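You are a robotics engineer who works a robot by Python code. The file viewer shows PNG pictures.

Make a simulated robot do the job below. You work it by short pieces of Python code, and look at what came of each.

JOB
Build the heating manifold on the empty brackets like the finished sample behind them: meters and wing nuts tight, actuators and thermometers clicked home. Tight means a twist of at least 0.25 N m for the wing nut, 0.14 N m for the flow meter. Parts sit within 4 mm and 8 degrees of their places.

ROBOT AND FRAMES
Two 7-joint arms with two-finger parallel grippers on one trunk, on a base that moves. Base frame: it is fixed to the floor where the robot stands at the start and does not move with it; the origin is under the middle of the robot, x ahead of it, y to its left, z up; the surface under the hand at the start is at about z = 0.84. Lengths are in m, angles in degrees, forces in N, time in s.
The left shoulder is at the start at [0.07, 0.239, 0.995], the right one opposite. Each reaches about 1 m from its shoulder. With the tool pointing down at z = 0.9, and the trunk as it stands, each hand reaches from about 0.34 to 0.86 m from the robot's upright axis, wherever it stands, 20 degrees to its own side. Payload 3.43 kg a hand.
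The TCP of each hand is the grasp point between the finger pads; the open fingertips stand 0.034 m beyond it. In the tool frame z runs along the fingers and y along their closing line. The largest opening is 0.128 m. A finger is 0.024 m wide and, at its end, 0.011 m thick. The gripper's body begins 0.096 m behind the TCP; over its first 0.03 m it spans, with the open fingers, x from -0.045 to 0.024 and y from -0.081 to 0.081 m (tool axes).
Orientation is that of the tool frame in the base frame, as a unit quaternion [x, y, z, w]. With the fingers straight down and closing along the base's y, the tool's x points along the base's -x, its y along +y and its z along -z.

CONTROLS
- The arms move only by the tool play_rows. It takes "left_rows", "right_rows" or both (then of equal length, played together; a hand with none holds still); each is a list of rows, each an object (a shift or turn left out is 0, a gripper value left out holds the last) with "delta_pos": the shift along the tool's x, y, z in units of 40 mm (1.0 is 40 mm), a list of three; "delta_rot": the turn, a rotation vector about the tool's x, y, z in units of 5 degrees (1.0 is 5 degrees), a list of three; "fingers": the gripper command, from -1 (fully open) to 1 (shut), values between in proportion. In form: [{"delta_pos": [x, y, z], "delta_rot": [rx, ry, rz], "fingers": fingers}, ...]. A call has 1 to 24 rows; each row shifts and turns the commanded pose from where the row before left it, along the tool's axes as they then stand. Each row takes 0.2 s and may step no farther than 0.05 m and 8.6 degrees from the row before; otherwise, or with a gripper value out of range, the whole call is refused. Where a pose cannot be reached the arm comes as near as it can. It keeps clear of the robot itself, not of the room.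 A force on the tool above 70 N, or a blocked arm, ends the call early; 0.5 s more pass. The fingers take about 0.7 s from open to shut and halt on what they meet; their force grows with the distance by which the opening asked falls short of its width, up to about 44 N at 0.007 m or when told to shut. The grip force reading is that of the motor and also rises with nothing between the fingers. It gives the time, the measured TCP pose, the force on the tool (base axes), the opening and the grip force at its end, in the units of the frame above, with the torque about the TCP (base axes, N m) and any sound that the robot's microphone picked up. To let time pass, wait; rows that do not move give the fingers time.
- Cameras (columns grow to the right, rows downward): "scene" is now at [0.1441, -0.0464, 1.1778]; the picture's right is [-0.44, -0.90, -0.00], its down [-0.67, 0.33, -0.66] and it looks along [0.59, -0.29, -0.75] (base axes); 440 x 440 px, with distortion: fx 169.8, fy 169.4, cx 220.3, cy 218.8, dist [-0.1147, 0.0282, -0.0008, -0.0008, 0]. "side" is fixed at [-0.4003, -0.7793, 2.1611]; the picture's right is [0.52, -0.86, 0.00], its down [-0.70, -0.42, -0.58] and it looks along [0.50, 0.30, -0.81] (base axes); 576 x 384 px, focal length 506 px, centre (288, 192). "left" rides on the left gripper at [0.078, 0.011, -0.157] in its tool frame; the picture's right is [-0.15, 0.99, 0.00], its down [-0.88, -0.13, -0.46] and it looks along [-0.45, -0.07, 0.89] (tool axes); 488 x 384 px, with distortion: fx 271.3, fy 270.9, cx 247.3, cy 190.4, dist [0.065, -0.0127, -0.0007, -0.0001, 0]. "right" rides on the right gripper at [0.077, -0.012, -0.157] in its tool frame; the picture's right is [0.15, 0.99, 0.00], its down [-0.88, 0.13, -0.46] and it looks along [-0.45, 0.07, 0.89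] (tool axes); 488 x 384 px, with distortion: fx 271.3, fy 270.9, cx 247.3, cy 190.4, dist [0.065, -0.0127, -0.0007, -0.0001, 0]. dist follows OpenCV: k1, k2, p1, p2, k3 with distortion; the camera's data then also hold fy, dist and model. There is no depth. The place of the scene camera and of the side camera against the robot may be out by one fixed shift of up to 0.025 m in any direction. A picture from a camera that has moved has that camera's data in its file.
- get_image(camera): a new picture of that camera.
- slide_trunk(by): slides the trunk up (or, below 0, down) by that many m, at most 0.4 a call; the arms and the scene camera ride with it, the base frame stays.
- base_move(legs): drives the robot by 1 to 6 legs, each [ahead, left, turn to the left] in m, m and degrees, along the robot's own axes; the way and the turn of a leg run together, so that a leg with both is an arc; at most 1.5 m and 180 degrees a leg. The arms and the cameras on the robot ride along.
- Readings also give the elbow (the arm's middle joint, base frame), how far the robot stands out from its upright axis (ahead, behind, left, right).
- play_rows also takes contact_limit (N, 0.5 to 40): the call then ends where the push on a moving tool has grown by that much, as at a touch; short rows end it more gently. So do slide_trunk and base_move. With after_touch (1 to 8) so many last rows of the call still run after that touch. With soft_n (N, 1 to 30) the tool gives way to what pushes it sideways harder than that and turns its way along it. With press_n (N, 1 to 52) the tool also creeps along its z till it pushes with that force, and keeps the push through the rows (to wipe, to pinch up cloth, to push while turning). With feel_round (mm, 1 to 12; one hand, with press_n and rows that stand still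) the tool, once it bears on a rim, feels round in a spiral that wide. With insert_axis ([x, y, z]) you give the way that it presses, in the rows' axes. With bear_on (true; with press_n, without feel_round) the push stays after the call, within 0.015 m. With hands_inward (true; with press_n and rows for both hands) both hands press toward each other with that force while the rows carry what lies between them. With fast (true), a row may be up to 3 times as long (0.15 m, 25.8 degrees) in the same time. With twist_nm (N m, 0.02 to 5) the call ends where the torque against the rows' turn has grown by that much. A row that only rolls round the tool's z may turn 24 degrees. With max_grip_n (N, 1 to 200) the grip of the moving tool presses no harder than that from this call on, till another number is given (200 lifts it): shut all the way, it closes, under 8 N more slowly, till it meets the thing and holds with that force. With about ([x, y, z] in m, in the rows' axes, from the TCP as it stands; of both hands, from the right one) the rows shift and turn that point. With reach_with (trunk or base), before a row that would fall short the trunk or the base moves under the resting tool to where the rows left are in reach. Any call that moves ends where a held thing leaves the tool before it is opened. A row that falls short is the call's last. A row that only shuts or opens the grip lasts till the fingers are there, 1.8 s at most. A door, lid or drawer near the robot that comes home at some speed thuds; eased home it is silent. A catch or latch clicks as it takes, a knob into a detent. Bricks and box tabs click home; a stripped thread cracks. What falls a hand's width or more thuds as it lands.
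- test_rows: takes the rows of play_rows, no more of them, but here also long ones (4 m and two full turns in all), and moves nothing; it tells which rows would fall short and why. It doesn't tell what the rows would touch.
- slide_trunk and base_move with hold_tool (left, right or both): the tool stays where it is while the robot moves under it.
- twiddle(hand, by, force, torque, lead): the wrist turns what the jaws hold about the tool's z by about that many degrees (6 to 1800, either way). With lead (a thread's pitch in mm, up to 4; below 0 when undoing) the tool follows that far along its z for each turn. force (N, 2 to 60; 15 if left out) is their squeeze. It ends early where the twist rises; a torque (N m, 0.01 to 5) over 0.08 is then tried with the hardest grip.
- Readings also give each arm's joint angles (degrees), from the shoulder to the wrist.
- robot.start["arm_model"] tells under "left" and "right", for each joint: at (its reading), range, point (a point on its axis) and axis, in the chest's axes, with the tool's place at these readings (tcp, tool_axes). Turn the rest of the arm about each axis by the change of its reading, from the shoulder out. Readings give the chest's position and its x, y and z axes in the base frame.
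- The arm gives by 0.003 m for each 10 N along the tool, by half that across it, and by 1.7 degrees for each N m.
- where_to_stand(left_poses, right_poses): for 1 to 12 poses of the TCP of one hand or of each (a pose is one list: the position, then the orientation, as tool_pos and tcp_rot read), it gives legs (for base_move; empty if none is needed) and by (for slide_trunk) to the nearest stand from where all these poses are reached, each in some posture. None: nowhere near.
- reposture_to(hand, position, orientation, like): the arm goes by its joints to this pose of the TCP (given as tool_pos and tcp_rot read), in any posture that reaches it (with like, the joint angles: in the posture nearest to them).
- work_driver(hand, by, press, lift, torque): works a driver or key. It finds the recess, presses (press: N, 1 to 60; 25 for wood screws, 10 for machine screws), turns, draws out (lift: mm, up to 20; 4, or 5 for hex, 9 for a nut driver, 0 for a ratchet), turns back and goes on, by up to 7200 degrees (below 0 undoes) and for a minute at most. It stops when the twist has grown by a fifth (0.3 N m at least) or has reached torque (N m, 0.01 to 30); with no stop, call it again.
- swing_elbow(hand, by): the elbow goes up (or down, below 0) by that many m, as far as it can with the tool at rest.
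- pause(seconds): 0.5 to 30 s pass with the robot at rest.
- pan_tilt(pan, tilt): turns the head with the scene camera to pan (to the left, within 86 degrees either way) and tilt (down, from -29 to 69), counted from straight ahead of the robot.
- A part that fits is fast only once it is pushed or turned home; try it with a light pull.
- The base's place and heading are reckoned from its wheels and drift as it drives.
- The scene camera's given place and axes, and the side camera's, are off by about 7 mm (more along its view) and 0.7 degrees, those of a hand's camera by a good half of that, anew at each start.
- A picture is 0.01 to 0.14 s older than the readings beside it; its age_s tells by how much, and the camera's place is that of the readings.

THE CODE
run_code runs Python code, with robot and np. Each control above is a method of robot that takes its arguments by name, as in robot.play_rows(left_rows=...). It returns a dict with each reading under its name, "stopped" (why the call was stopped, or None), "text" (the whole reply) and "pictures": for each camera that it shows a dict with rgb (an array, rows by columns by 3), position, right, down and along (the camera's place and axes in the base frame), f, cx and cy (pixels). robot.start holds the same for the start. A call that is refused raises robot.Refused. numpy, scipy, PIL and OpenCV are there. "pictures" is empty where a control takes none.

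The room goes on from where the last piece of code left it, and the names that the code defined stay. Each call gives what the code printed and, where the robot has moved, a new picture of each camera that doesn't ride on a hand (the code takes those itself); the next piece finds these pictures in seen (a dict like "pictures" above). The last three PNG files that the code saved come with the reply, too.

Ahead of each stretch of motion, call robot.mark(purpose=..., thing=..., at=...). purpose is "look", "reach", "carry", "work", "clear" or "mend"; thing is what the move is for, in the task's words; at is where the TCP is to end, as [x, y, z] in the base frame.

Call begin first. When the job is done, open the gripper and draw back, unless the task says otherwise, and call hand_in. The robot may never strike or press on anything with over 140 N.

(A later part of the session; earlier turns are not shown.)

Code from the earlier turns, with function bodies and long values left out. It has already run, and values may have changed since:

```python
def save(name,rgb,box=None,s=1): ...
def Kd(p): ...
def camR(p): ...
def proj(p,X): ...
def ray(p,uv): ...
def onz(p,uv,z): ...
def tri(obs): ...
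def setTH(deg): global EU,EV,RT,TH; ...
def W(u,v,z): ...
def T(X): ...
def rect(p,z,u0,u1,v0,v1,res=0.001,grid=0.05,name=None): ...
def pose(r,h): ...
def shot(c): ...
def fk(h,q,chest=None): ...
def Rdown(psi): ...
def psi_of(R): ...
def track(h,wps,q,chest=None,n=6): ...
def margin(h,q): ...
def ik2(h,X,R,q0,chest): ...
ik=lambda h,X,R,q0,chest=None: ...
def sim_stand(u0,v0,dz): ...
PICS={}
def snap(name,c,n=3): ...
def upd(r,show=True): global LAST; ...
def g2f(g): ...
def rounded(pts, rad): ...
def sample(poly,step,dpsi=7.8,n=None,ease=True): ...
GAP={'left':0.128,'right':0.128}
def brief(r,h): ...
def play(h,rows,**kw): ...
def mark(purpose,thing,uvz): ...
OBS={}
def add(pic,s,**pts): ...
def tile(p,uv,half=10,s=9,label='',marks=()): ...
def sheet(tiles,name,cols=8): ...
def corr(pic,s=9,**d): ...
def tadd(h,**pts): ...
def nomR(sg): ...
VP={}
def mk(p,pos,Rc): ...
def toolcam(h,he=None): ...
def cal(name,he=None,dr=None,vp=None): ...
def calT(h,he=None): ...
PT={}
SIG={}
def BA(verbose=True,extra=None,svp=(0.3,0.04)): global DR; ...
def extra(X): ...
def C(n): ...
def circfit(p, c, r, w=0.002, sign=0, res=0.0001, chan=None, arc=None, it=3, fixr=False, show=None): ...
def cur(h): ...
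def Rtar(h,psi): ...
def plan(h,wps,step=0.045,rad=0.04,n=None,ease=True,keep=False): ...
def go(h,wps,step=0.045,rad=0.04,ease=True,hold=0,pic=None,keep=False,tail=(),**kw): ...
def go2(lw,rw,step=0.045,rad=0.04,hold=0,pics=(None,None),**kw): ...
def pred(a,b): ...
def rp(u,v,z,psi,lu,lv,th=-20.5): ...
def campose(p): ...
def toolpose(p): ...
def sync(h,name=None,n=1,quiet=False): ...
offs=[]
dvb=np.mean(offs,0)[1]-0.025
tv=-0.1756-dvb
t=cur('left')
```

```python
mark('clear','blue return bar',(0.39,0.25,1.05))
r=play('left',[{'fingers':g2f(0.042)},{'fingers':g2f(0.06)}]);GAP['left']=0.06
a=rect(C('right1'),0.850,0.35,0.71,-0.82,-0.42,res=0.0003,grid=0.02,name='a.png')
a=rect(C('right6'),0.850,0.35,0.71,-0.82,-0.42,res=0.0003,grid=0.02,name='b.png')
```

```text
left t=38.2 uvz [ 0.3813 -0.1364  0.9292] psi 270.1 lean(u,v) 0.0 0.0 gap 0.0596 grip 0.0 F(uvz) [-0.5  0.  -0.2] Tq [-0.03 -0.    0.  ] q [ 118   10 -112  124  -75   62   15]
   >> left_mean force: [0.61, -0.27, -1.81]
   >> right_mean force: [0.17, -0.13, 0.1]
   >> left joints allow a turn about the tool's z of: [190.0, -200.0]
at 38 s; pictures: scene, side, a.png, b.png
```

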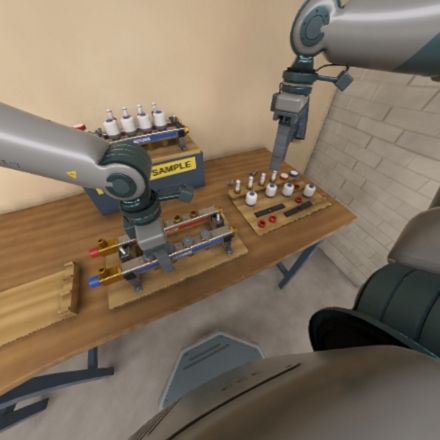

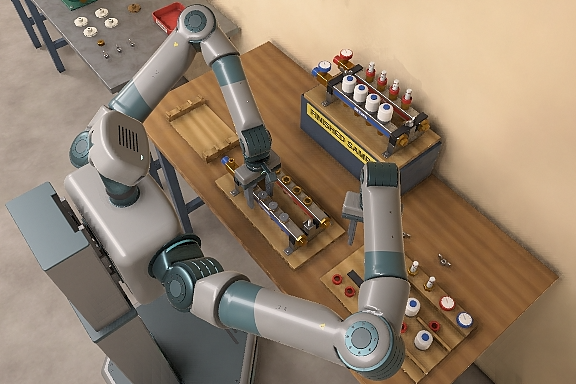

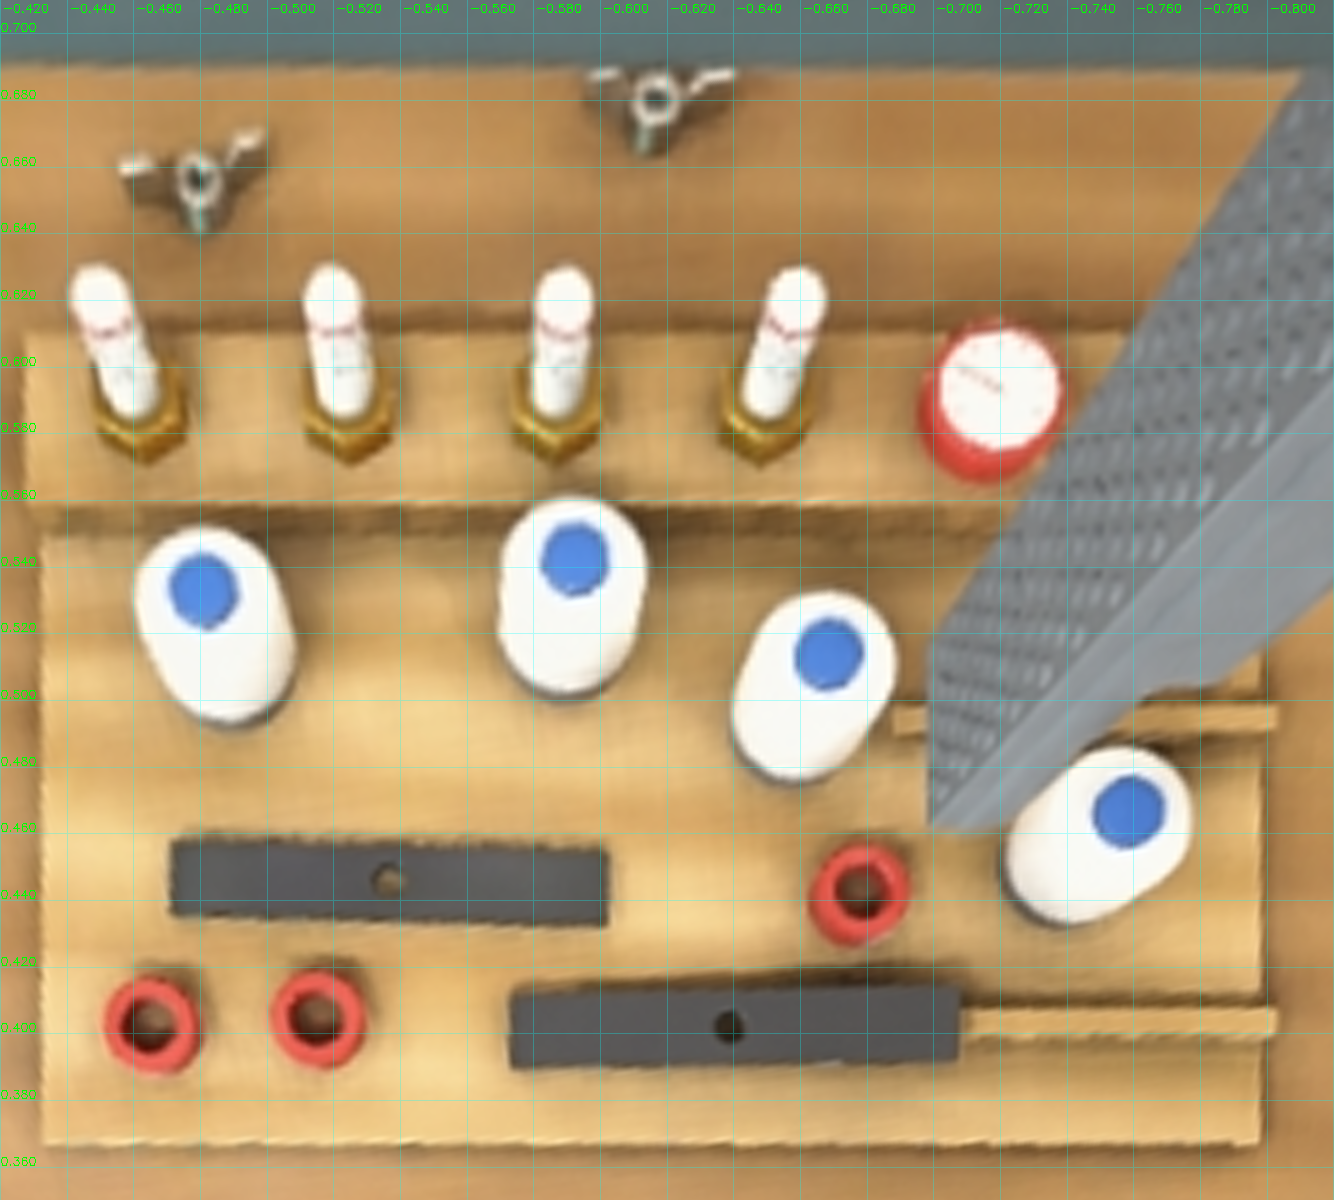

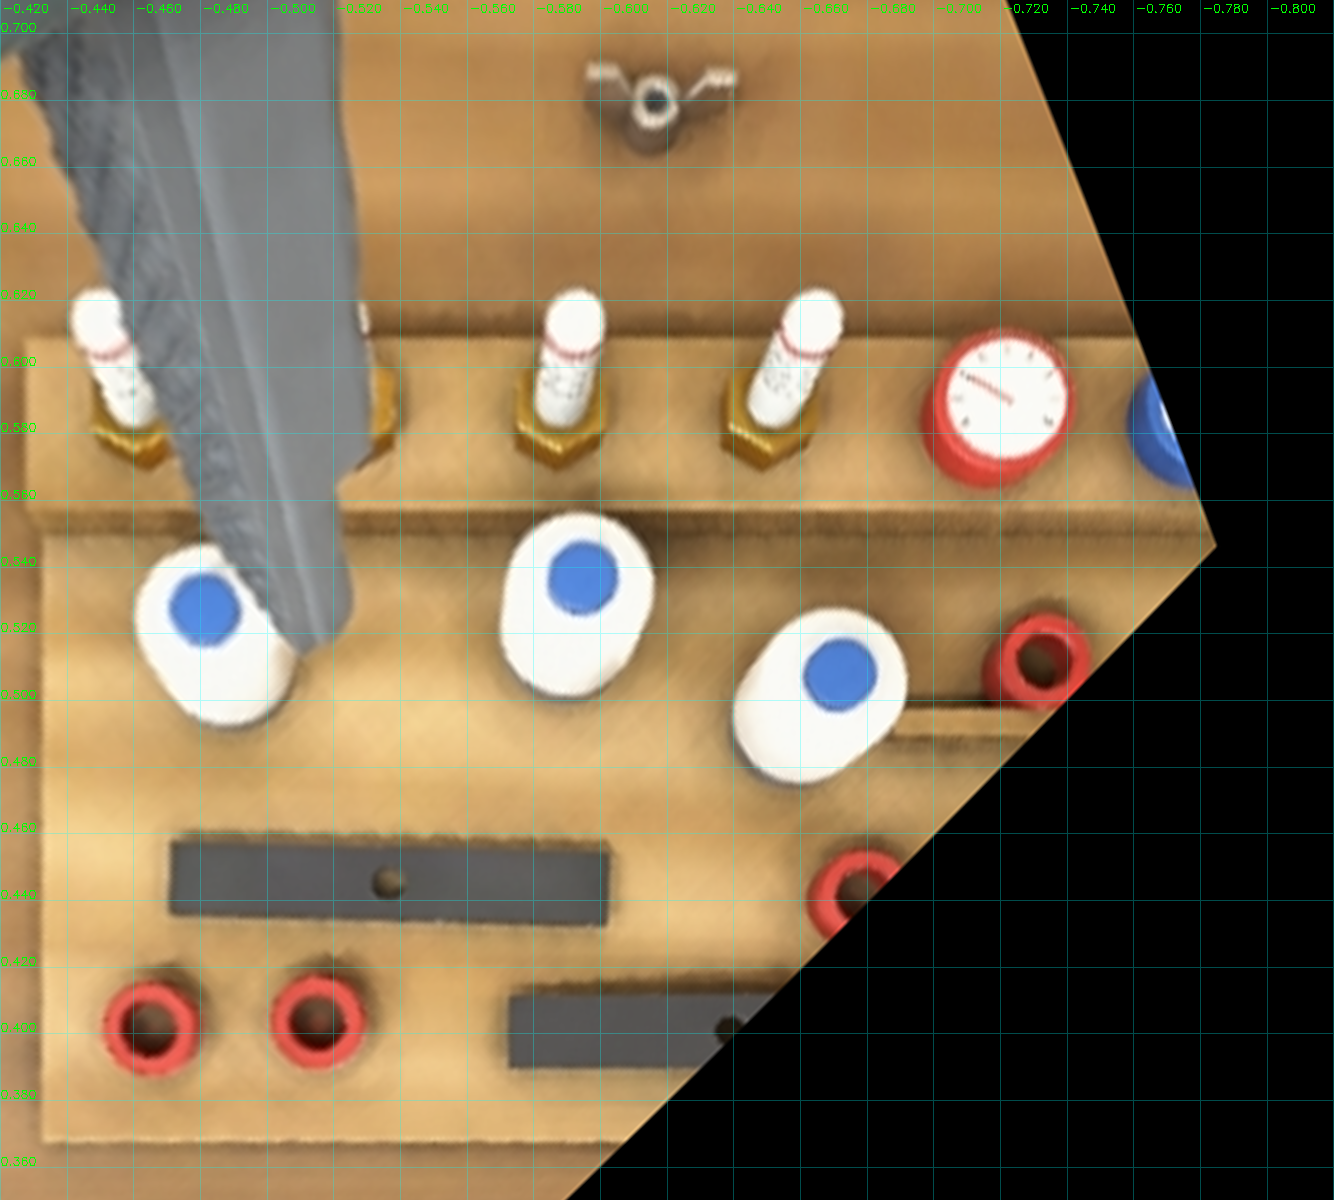

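```python
mark('reach','clamp strip',(0.4452,-0.5366,0.88))
r=go2([(0.382,-0.136,1.03,270),(0.40,0.26,1.06,270)],[(0.4452,-0.5366,0.97,268.6,0.036),(0.4452,-0.5366,0.915,268.6,0.036)],rad=0.05,pics=('left14','right14'))
save('a.png',PICS['right14']['rgb'],s=3)
a=rect(cal('right14'),0.850,0.38,0.53,-0.68,-0.44,res=0.0002,grid=0.01,name='b.png')
```

```text
left t=42.4 uvz [0.3966 0.2614 1.0555] psi 270.0 lean(u,v) 0.2 -0.4 gap 0.0596 grip 0.0 F(uvz) [-0.2 -1.1 -0.7] Tq [-0.02  0.03 -0.03] q [ 133   71 -111  126  -68   97  -36]
   >> left joints allow a turn about the tool's z of: [140.0, -210.0]
   >> right joints allow a turn about the tool's z of: [210.0, -130.0]
right t=42.4 uvz [ 0.4455 -0.5376  0.9131] psi 268.7 lean(u,v) -0.2 -0.1 gap 0.0358 grip 0.2 F(uvz) [-0.2 -0.5  1.5] Tq [0.02 0.02 0.02] q [ 121   71 -124  121   96  -82  -42]
   >> left joints allow a turn about the tool's z of: [140.0, -210.0]
   >> right joints allow a turn about the tool's z of: [210.0, -130.0]
   fused left [0.3965 0.2615 1.0551] psi 269.97 lean [ 0.12 -0.36]
   fused right [ 0.4464 -0.5373  0.914 ] psi 268.81 lean [-0.24 -0.13]
at 42 s; pictures: scene, side, a.png, b.png
```

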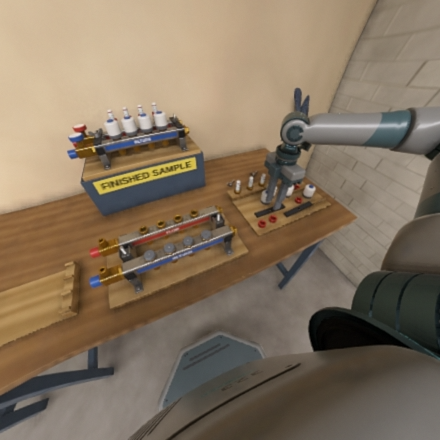

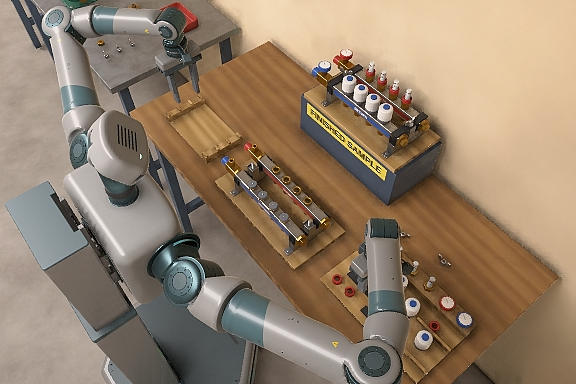

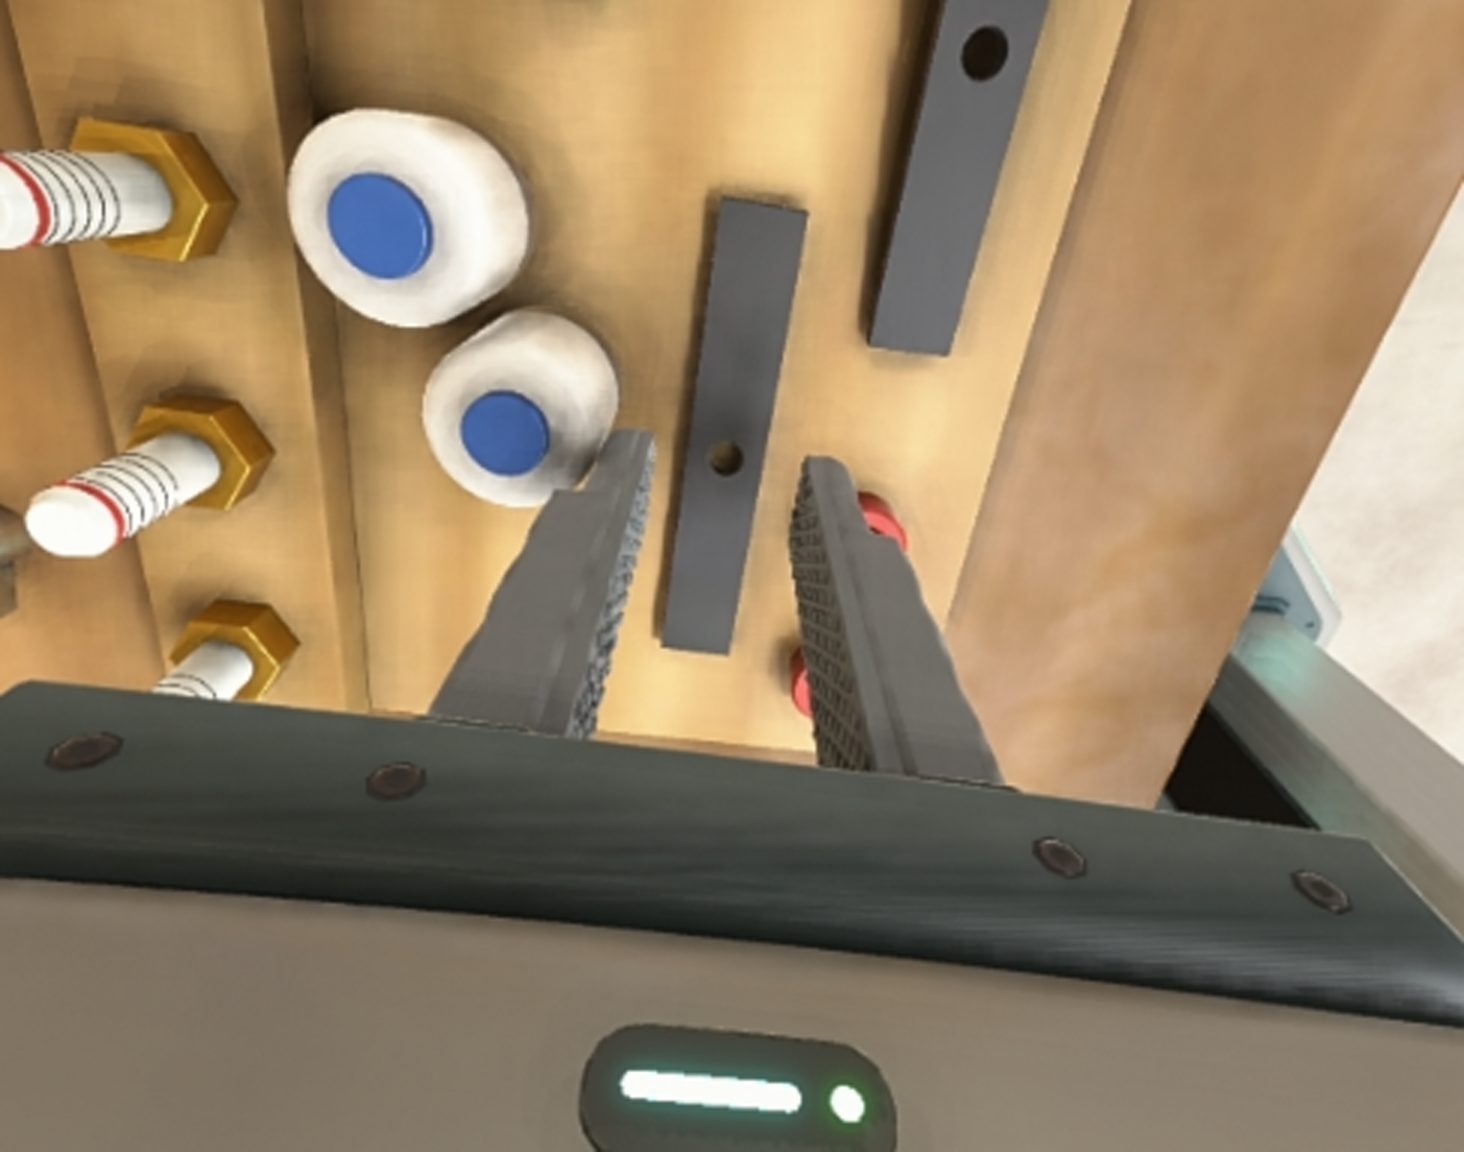

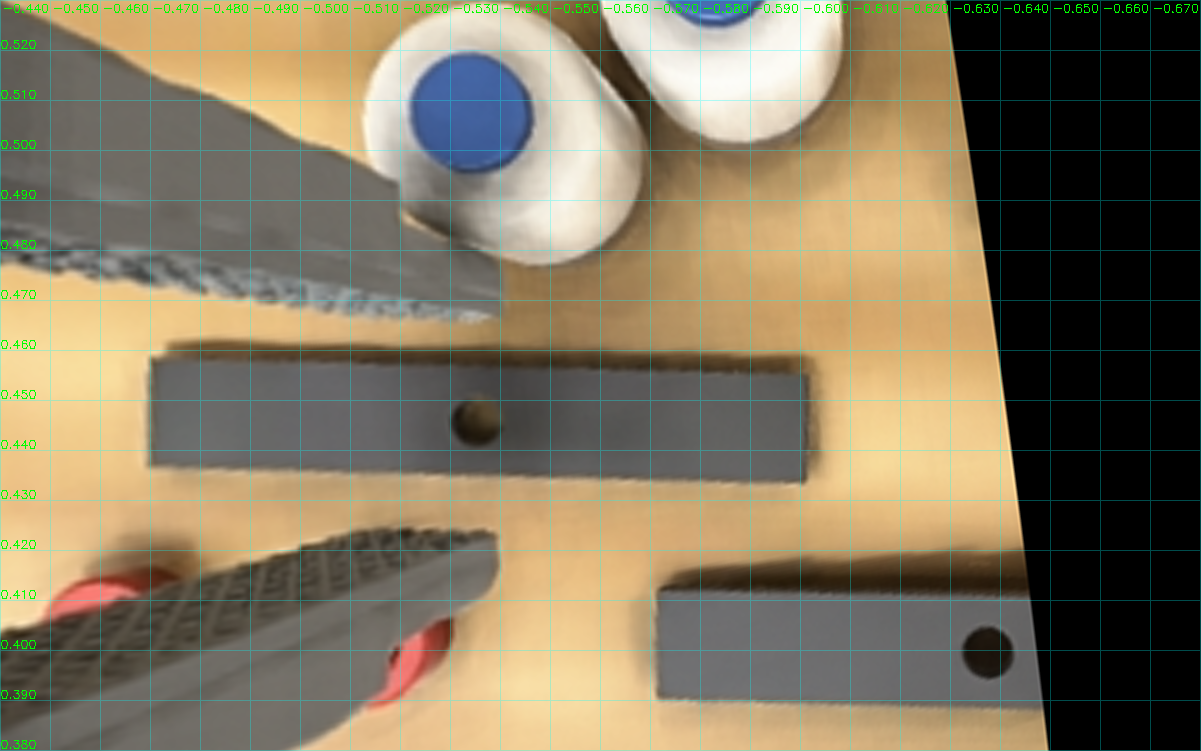

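```python
c14=cal('right14');ct=calT('right')
def onplane(p,uv,n,d):
    v=ray(p,uv);n=np.array(n,float);return p['position']+v*(d-n@p['position'])/(n@v)
for q in [(808,458),(838,460),(858,495),(872,533),(895,541),(915,580),(945,645),(1000,778),(650,432),(612,433),(583,487),(555,493),(500,590),(435,710)]:
    print(q,(onplane(ct,((q[0]+.5)/3-.5,(q[1]+.5)/3-.5),(1,0,0),0.012)*1000).round(1))
tl=[]
for k,g in(('act1b',(505,434)),('act2',(378,226))):
    X=T(onz(c14,(g[0]/3,g[1]/3),0.895));c,rr,uv,e=circfit(c14,X,0.0095,chan=(0,0,1),show=tl);print(k,c,rr);OBS[('right14',k)]=uv
for k,X in(('hole1',(0.4458,-0.5354,0.850)),('hole2',(0.3995,-0.6375,0.850))):
    c,rr,uv,e=circfit(c14,X,0.005,w=0.0012,show=tl);print(k,c,rr);OBS[('right14',k)]=uv
sheet(tl,'a.png',4)
sd=snap('side14','side');save('b.png',np.hstack([PICS['side0']['rgb'][225:384,310:490],sd['rgb'][225:384,310:490]]),s=4)
sync('left','left14',4);save('c.png',PICS['left14']['rgb'],s=2)
add('right14',3,m2=(65,522));SIG[('right14','m2')]=1.0
BA(extra=extra,verbose=False,svp=(0.5,0.07));print({k:PT[k].round(4) for k in('act1','act2','act3','hole1','hole2','m2','ring1')},VP['right14'])
```

```text
(808, 458) [12.  19.  32.3]
(838, 460) [12.  26.7 34.2]
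(858, 495) [12.  28.7 11.6]
(872, 533) [12.  28.8 -8.8]
(895, 541) [ 12.   33.1 -11.2]
(915, 580) [ 12.   33.8 -27.7]
(945, 645) [ 12.   34.3 -49.4]
(1000, 778) [ 12.   33.9 -79.7]
(650, 432) [ 12.  -19.8  34.2]
(612, 433) [ 12.  -28.3  29.1]
(583, 487) [ 12.  -29.1  -6.4]
(555, 493) [ 12.  -33.6 -11.3]
(500, 590) [ 12.  -33.9 -50.5]
(435, 710) [ 12.  -33.7 -79.7]
act1b [ 0.4965 -0.5497  0.895 ] 0.009464392195256983
act2 [ 0.5201 -0.5884  0.895 ] 0.009521728399801256
hole1 [ 0.4458 -0.5353  0.85  ] 0.004938728932847134
hole2 [ 0.3995 -0.6375  0.85  ] 0.005076535416300108
   fused left [0.3965 0.2615 1.0551] psi 269.97 lean [ 0.12 -0.36]
rms 0.209
HE L [ 3.62 -1.05 -2.82 -0.   -0.36  0.37] [0.62 0.28 1.22 0.06 0.1  0.06]
HE R [-3.15  3.47 -0.63 -0.36 -0.01 -0.52] [0.61 0.25 1.22 0.06 0.11 0.06]
drift [ 0.78  0.01 -0.63] g [  22.65 -102.77   53.53   29.36   -0.41    0.37    0.43]
big {('left', 'fd'): array([-0.2,  1.6])}
{'act1': array([ 0.5114, -0.4889,  0.8952]), 'act2': array([ 0.5185, -0.5891,  0.8983]), 'act3': array([ 0.4934, -0.6574,  0.8973]), 'hole1': array([ 0.4455, -0.5361,  0.8512]), 'hole2': array([ 0.401 , -0.6369,  0.8569]), 'm2': array([ 0.5774, -0.5258,  0.9139]), 'ring1': array([ 0.4012, -0.466 ,  0.8574])} [-0.3371 -0.1356 -0.2322 -0.0036  0.0057  0.0044]
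at 42 s; pictures: a.png, b.png, c.png
```

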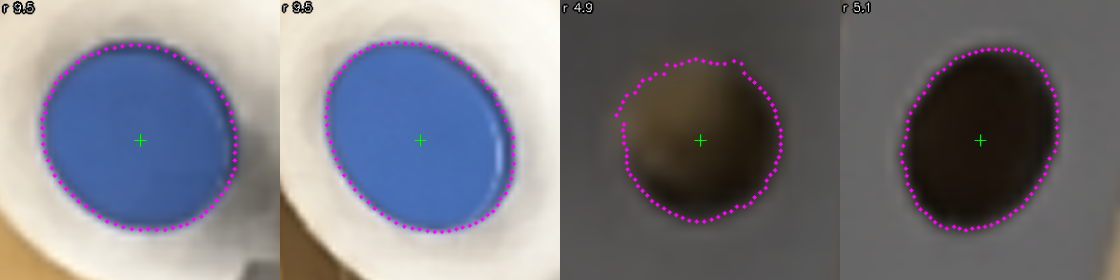

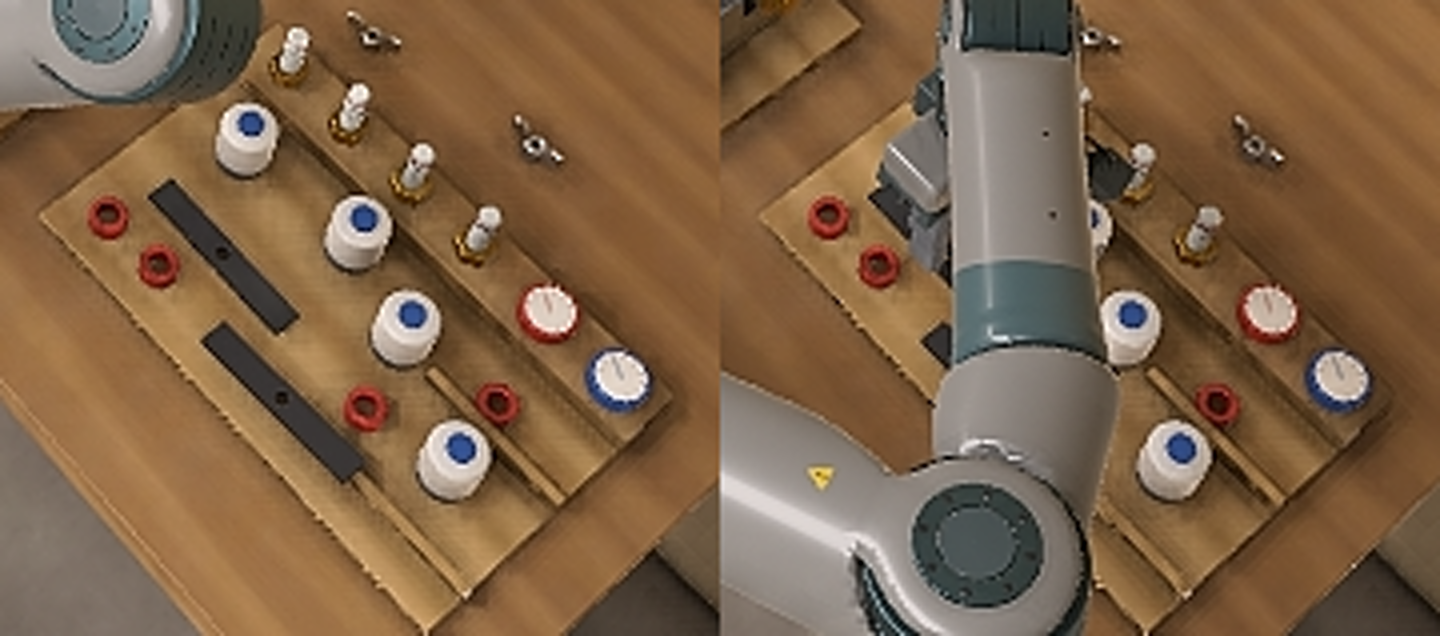

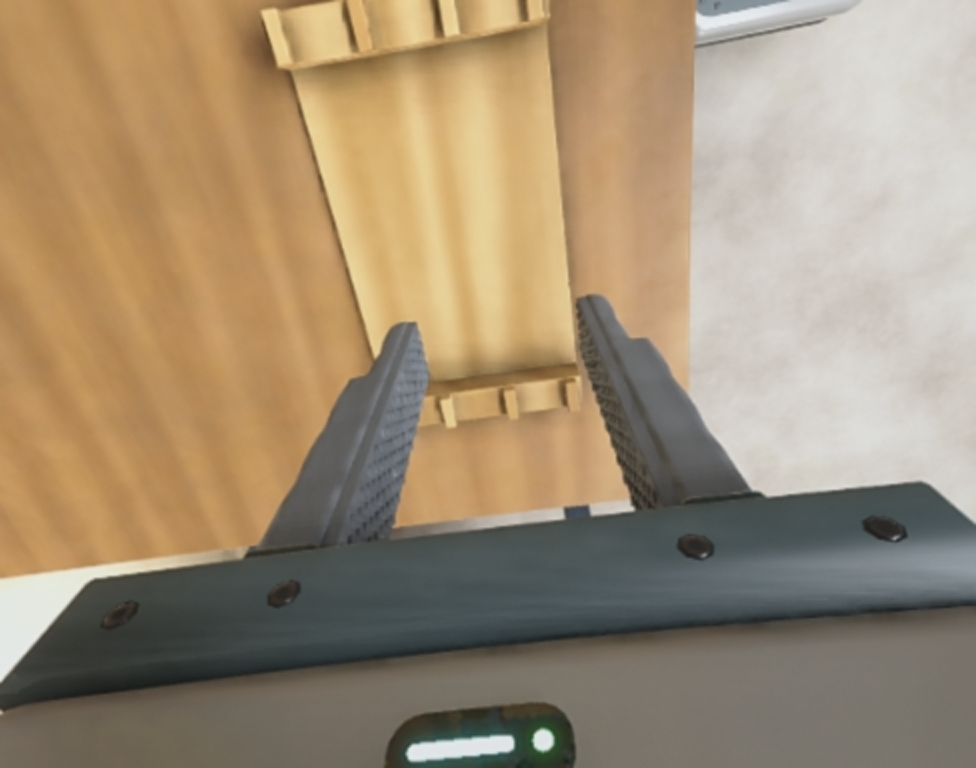

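```python
mark('reach','clamp strip',(0.446,-0.5255,0.88))
r=go('right',[(0.446,-0.5255,0.905,268.6,0.030),(0.446,-0.5255,0.888,268.6,0.030)],rad=0.004,step=0.012)
r=go('right',[(0.446,-0.5255,0.874,268.6)],step=0.003,ease=False,contact_limit=3,after_touch=2,tail=[{'delta_pos':[0,0,-0.0006/0.04]},{'fingers':1.0}],pic='right15')
save('a.png',PICS['right15']['rgb'],s=3)
```

```text
right t=43.6 uvz [ 0.4439 -0.5241  0.8883] psi 268.3 lean(u,v) -0.0 0.2 gap 0.0301 grip 0.1 F(uvz) [ 0.1  0.1 -0.5] Tq [-0.01  0.01  0.01] q [ 115   71 -121  122   93  -79  -39]
   >> right joints allow a turn about the tool's z of: [210.0, -130.0]
   fused right [ 0.4442 -0.5246  0.8882] psi 268.35 lean [-0.   0.2]
right t=45.7 uvz [ 0.4457 -0.5254  0.8823] psi 268.9 lean(u,v) 0.3 0.1 gap 0.0213 grip 43.9 F(uvz) [-0.7  0.2 -0.1] Tq [-0.02  0.03  0.01] q [ 114   71 -121  122   92  -79  -40]
   >> right joints allow a turn about the tool's z of: [210.0, -130.0]
   >> a touch in row 5; it went on from row 6
   fused right [ 0.4463 -0.5254  0.8825] psi 268.90 lean [0.31 0.03]
at 46 s; pictures: scene, side, a.png
```

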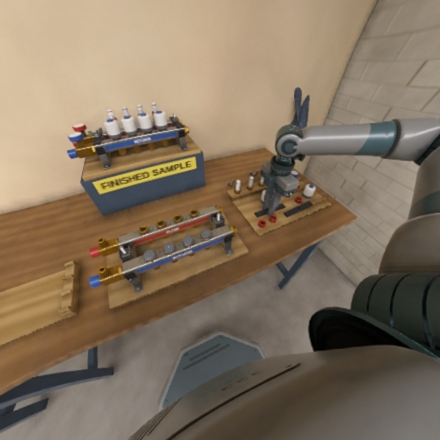

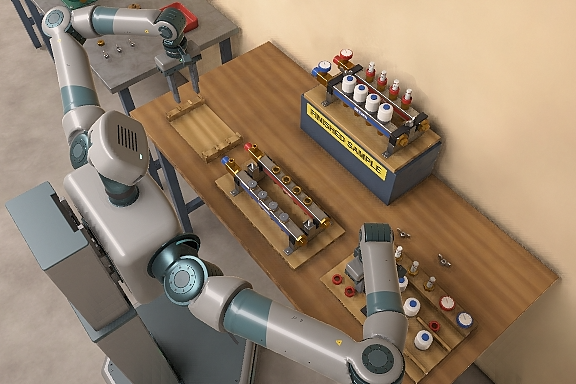

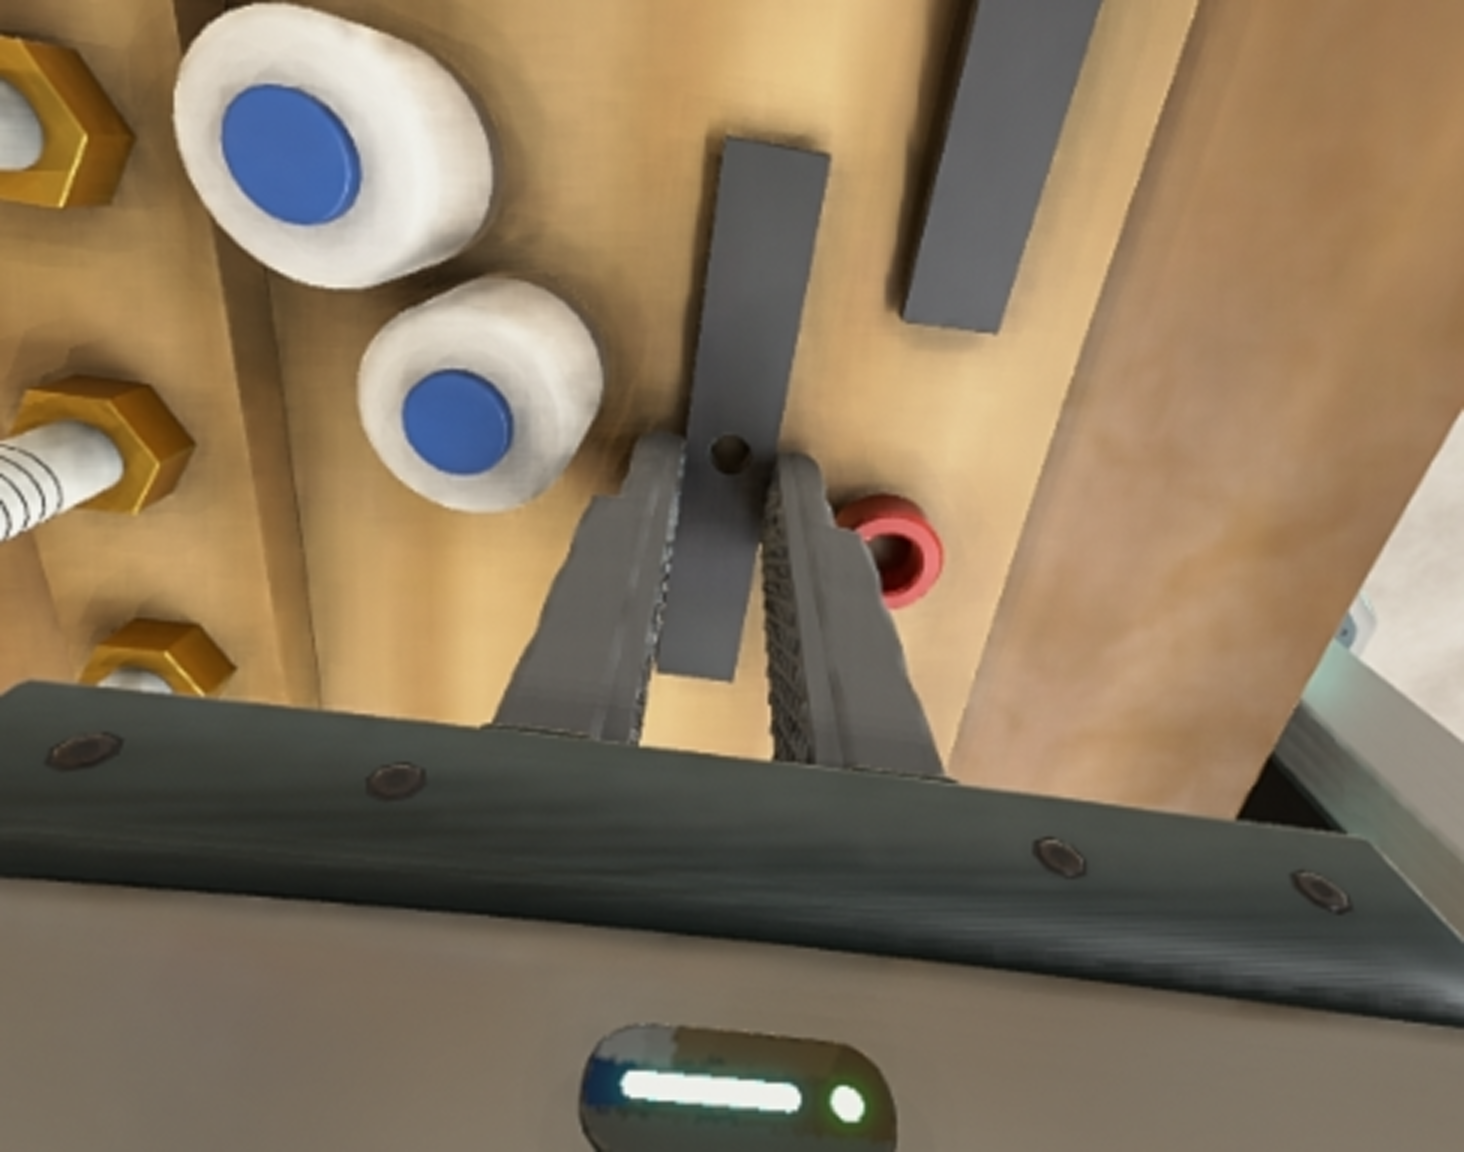

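```python
def relT(p,X): # bench point -> tool frame (mm)
    t,R=toolpose(p);return R.T@(W(*X)-t)*1000
c,rr,uv,e=circfit(cal('right15'),(0.446,-0.5355,0.8518),0.005,w=0.0012);HOLE=relT(PICS['right15'],c);print(c,rr,HOLE);OBS[('right15','hole1')]=uv
for k,X in(('act1b',(0.496,-0.550,0.897)),('act2',(0.5188,-0.589,0.897))):
    c,rr,uv,e=circfit(cal('right15'),X,0.0095,chan=(0,0,1));print(k,c,rr);OBS[('right15',k)]=uv
mark('carry','clamp strip',(0.437,-0.040,0.965))
r=go('right',[(None,None,0.97,268.9),(0.445,-0.50,1.02,262),(0.437,-0.12,1.02,180),(0.437,-0.068,1.003,180)],rad=0.04,pic='right16')
save('a.png',PICS['right16']['rgb'],s=3)
a=rect(cal('right16'),0.946,0.36,0.51,-0.13,0.03,res=0.00016,grid=0.01,name='b.png')
```

```text
[ 0.4461 -0.5359  0.8518] 0.004934193294232057 [10.5129  0.1432 30.6687]
act1b [ 0.4965 -0.5502  0.897 ] 0.009501184499260601
act2 [ 0.5199 -0.5886  0.897 ] 0.009540874024941954
right t=49.9 uvz [ 0.44   -0.0683  1.0015] psi 179.9 lean(u,v) -0.1 -0.1 gap 0.0212 grip 43.9 F(uvz) [ 0.5 -0.4 -1. ] Tq [-0.01  0.02 -0.02] q [ 126    7 -113  109  121  -65   88]
   >> right joints allow a turn about the tool's z of: [120.0, -270.0]
   fused right [ 0.4399 -0.0675  1.0024] psi 179.84 lean [-0.07 -0.07]
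at 50 s; pictures: scene, side, a.png, b.png
```

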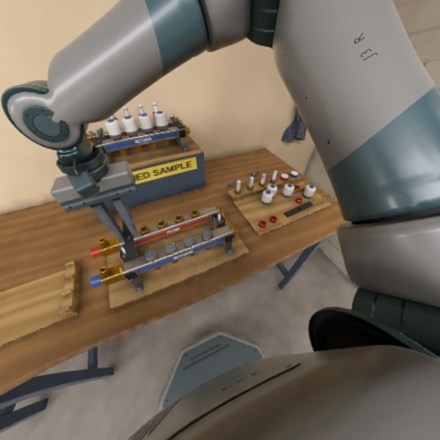

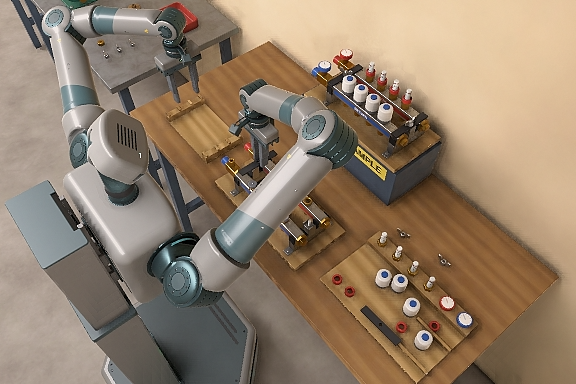

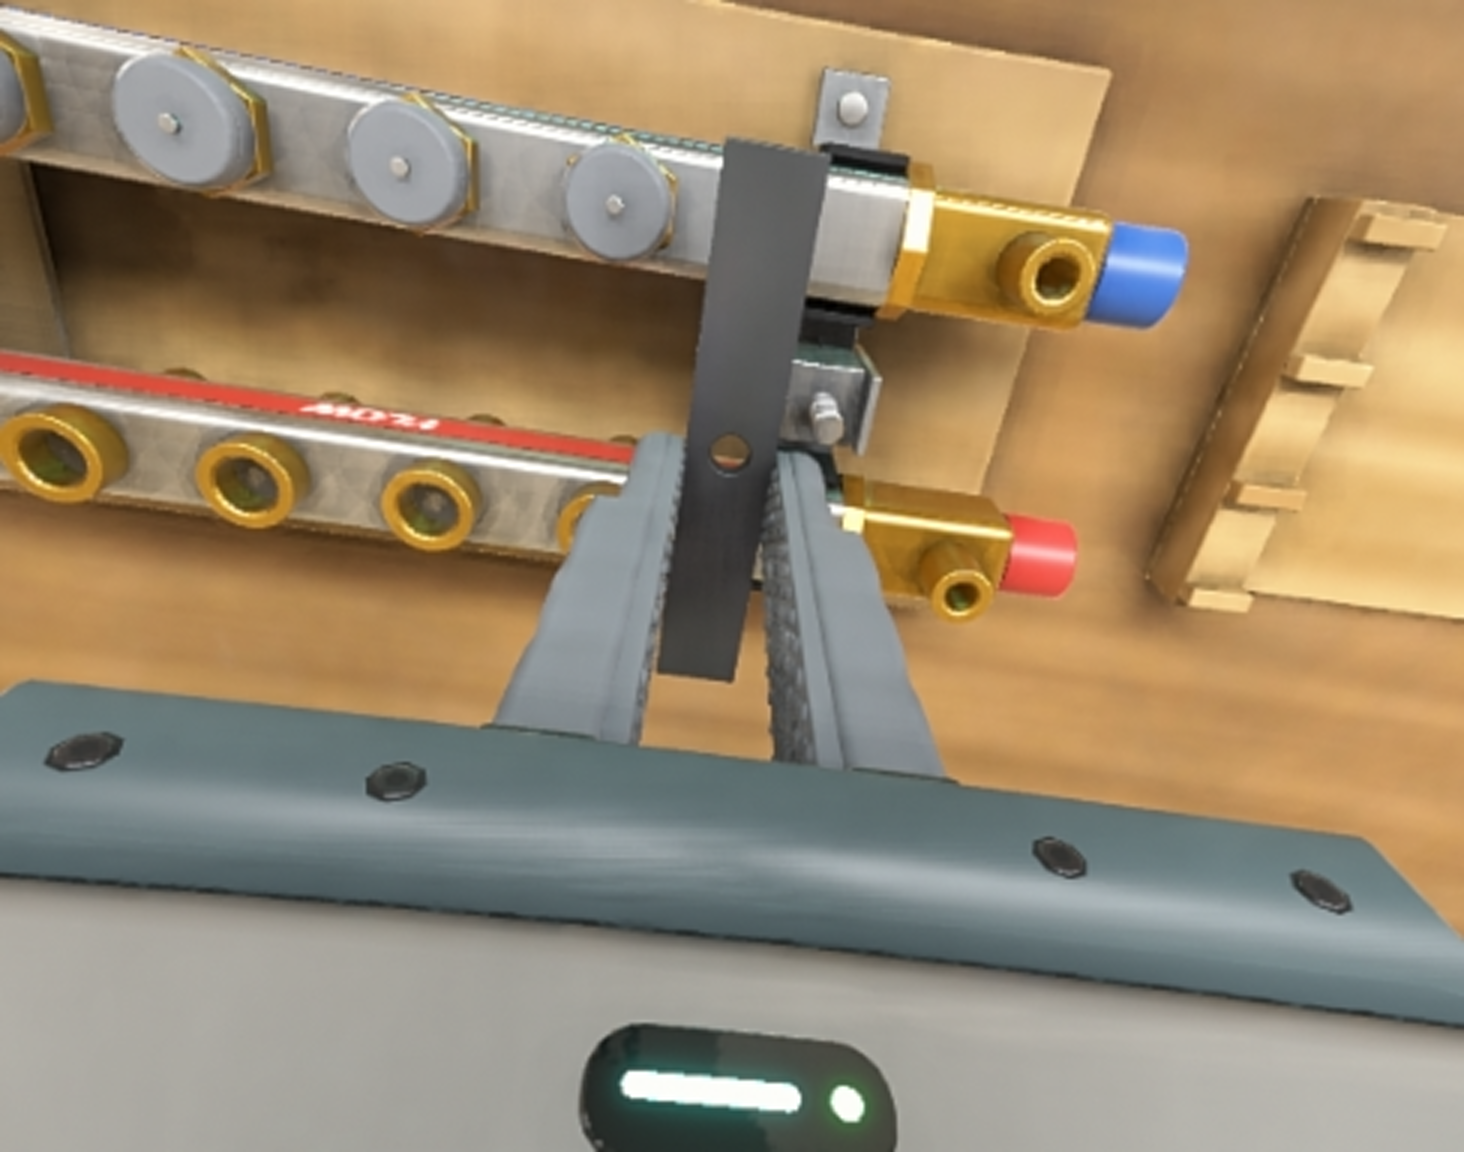

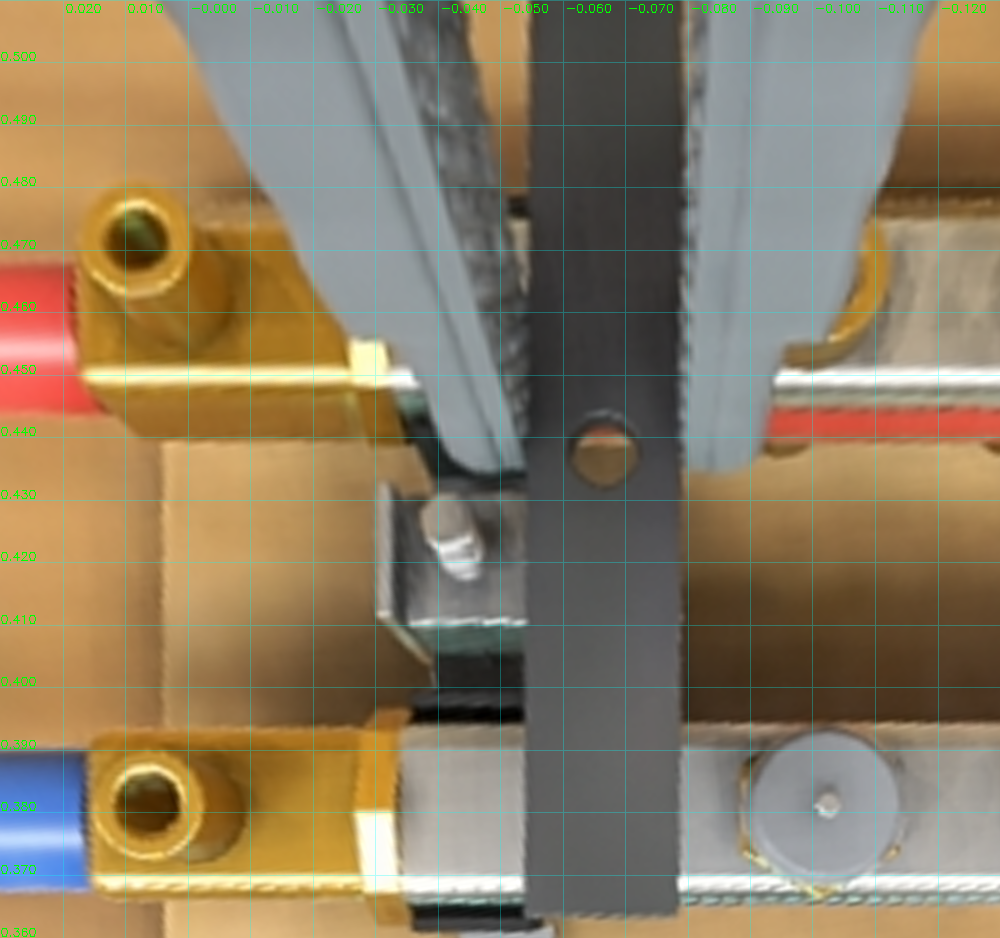

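```python
c16=cal('right16');tl=[]
FE={}  # circle features: name -> (radius, window, chan)
for i in (1,2,3,4): FE['R%d'%i]=(0.0084,0.002,(1,0,1));FE['B%d'%i]=(0.0019,0.0014,(-1,0,0))
FE['Rp']=FE['Bp']=(0.0052,0.002,(1,0,0.5))
GUESS={'Rp':(0.4715,0.0085,0.946),'Bp':(0.3815,0.0068,0.946),'studL':(0.427,-0.0415,0.946)}
for i in (1,2,3,4): GUESS['R%d'%i]=(0.4724,-0.0505-0.05*i,0.9355);GUESS['B%d'%i]=(0.3822,-0.0515-0.05*i,0.942)
def meas(v,k,X=None,tl=None,keep=True,**kw):
    r,w,ch=FE[k];X=X if X is not None else PT.get(k,GUESS.get(k))
    c,rr,uv,e=circfit(cal(v),X,r,w=kw.pop('w',w),chan=ch,show=tl,**kw)
    print('  ',v,k,c.round(4),'r %.1f e %.2f'%(rr*1000,e),'d',((c-np.array(X))[:2]*1000).round(1))
    if keep: OBS[(v,k)]=uv;SIG[(v,k)]=0.3
    return c
for k in('R2','R3','R4','B1','B2','B3','Rp','Bp'): meas('right16',k,tl=tl)
for k in('B1','B2','B3'): meas('left13',k,tl=tl)
meas('left8','Rp',(0.4724,0.008,0.946),tl=tl)
sheet(tl,'a.png',6)
add('right16',3,studL=(826,429),LBnear=(852,107),boardNL=(1111,70))
sheet([tile(PICS['right16'],OBS[('right16',k)],half=12,s=14,label=k,marks=pred('right16',k)) for k in('studL','LBnear','boardNL')],'b.png',3)
```

```text
right16 R2 [ 0.4713 -0.1507  0.937 ] r 8.5 e 0.13 d [-1.1 -0.8]
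   right16 R3 [ 0.4721 -0.2013  0.9355] r 8.4 e 0.12 d [-0.3 -0.8]
   right16 R4 [ 0.4723 -0.2513  0.9355] r 8.4 e 0.08 d [-0.1 -0.8]
   right16 B1 [ 0.3814 -0.103   0.942 ] r 1.9 e 0.10 d [-0.8 -1.5]
   right16 B2 [ 0.3818 -0.1531  0.942 ] r 1.9 e 0.01 d [-0.4 -1.6]
   right16 B3 [ 0.3832 -0.2004  0.942 ] r 2.6 e 0.05 d [1.  1.1]
   right16 Rp [0.4716 0.0082 0.946 ] r 4.9 e 0.13 d [ 0.1 -0.3]
   right16 Bp [0.3812 0.0065 0.946 ] r 5.2 e 0.13 d [-0.3 -0.3]
   left13 B1 [ 0.3824 -0.1003  0.942 ] r 1.9 e 0.07 d [0.2 1.2]
   left13 B2 [ 0.3823 -0.1509  0.942 ] r 1.9 e 0.00 d [0.1 0.6]
   left13 B3 [ 0.3824 -0.2016  0.942 ] r 1.9 e 0.09 d [ 0.2 -0.1]
   left8 Rp [0.4719 0.0104 0.946 ] r 4.9 e 0.10 d [-0.5  2.4]
at 50 s; pictures: a.png, b.png
```

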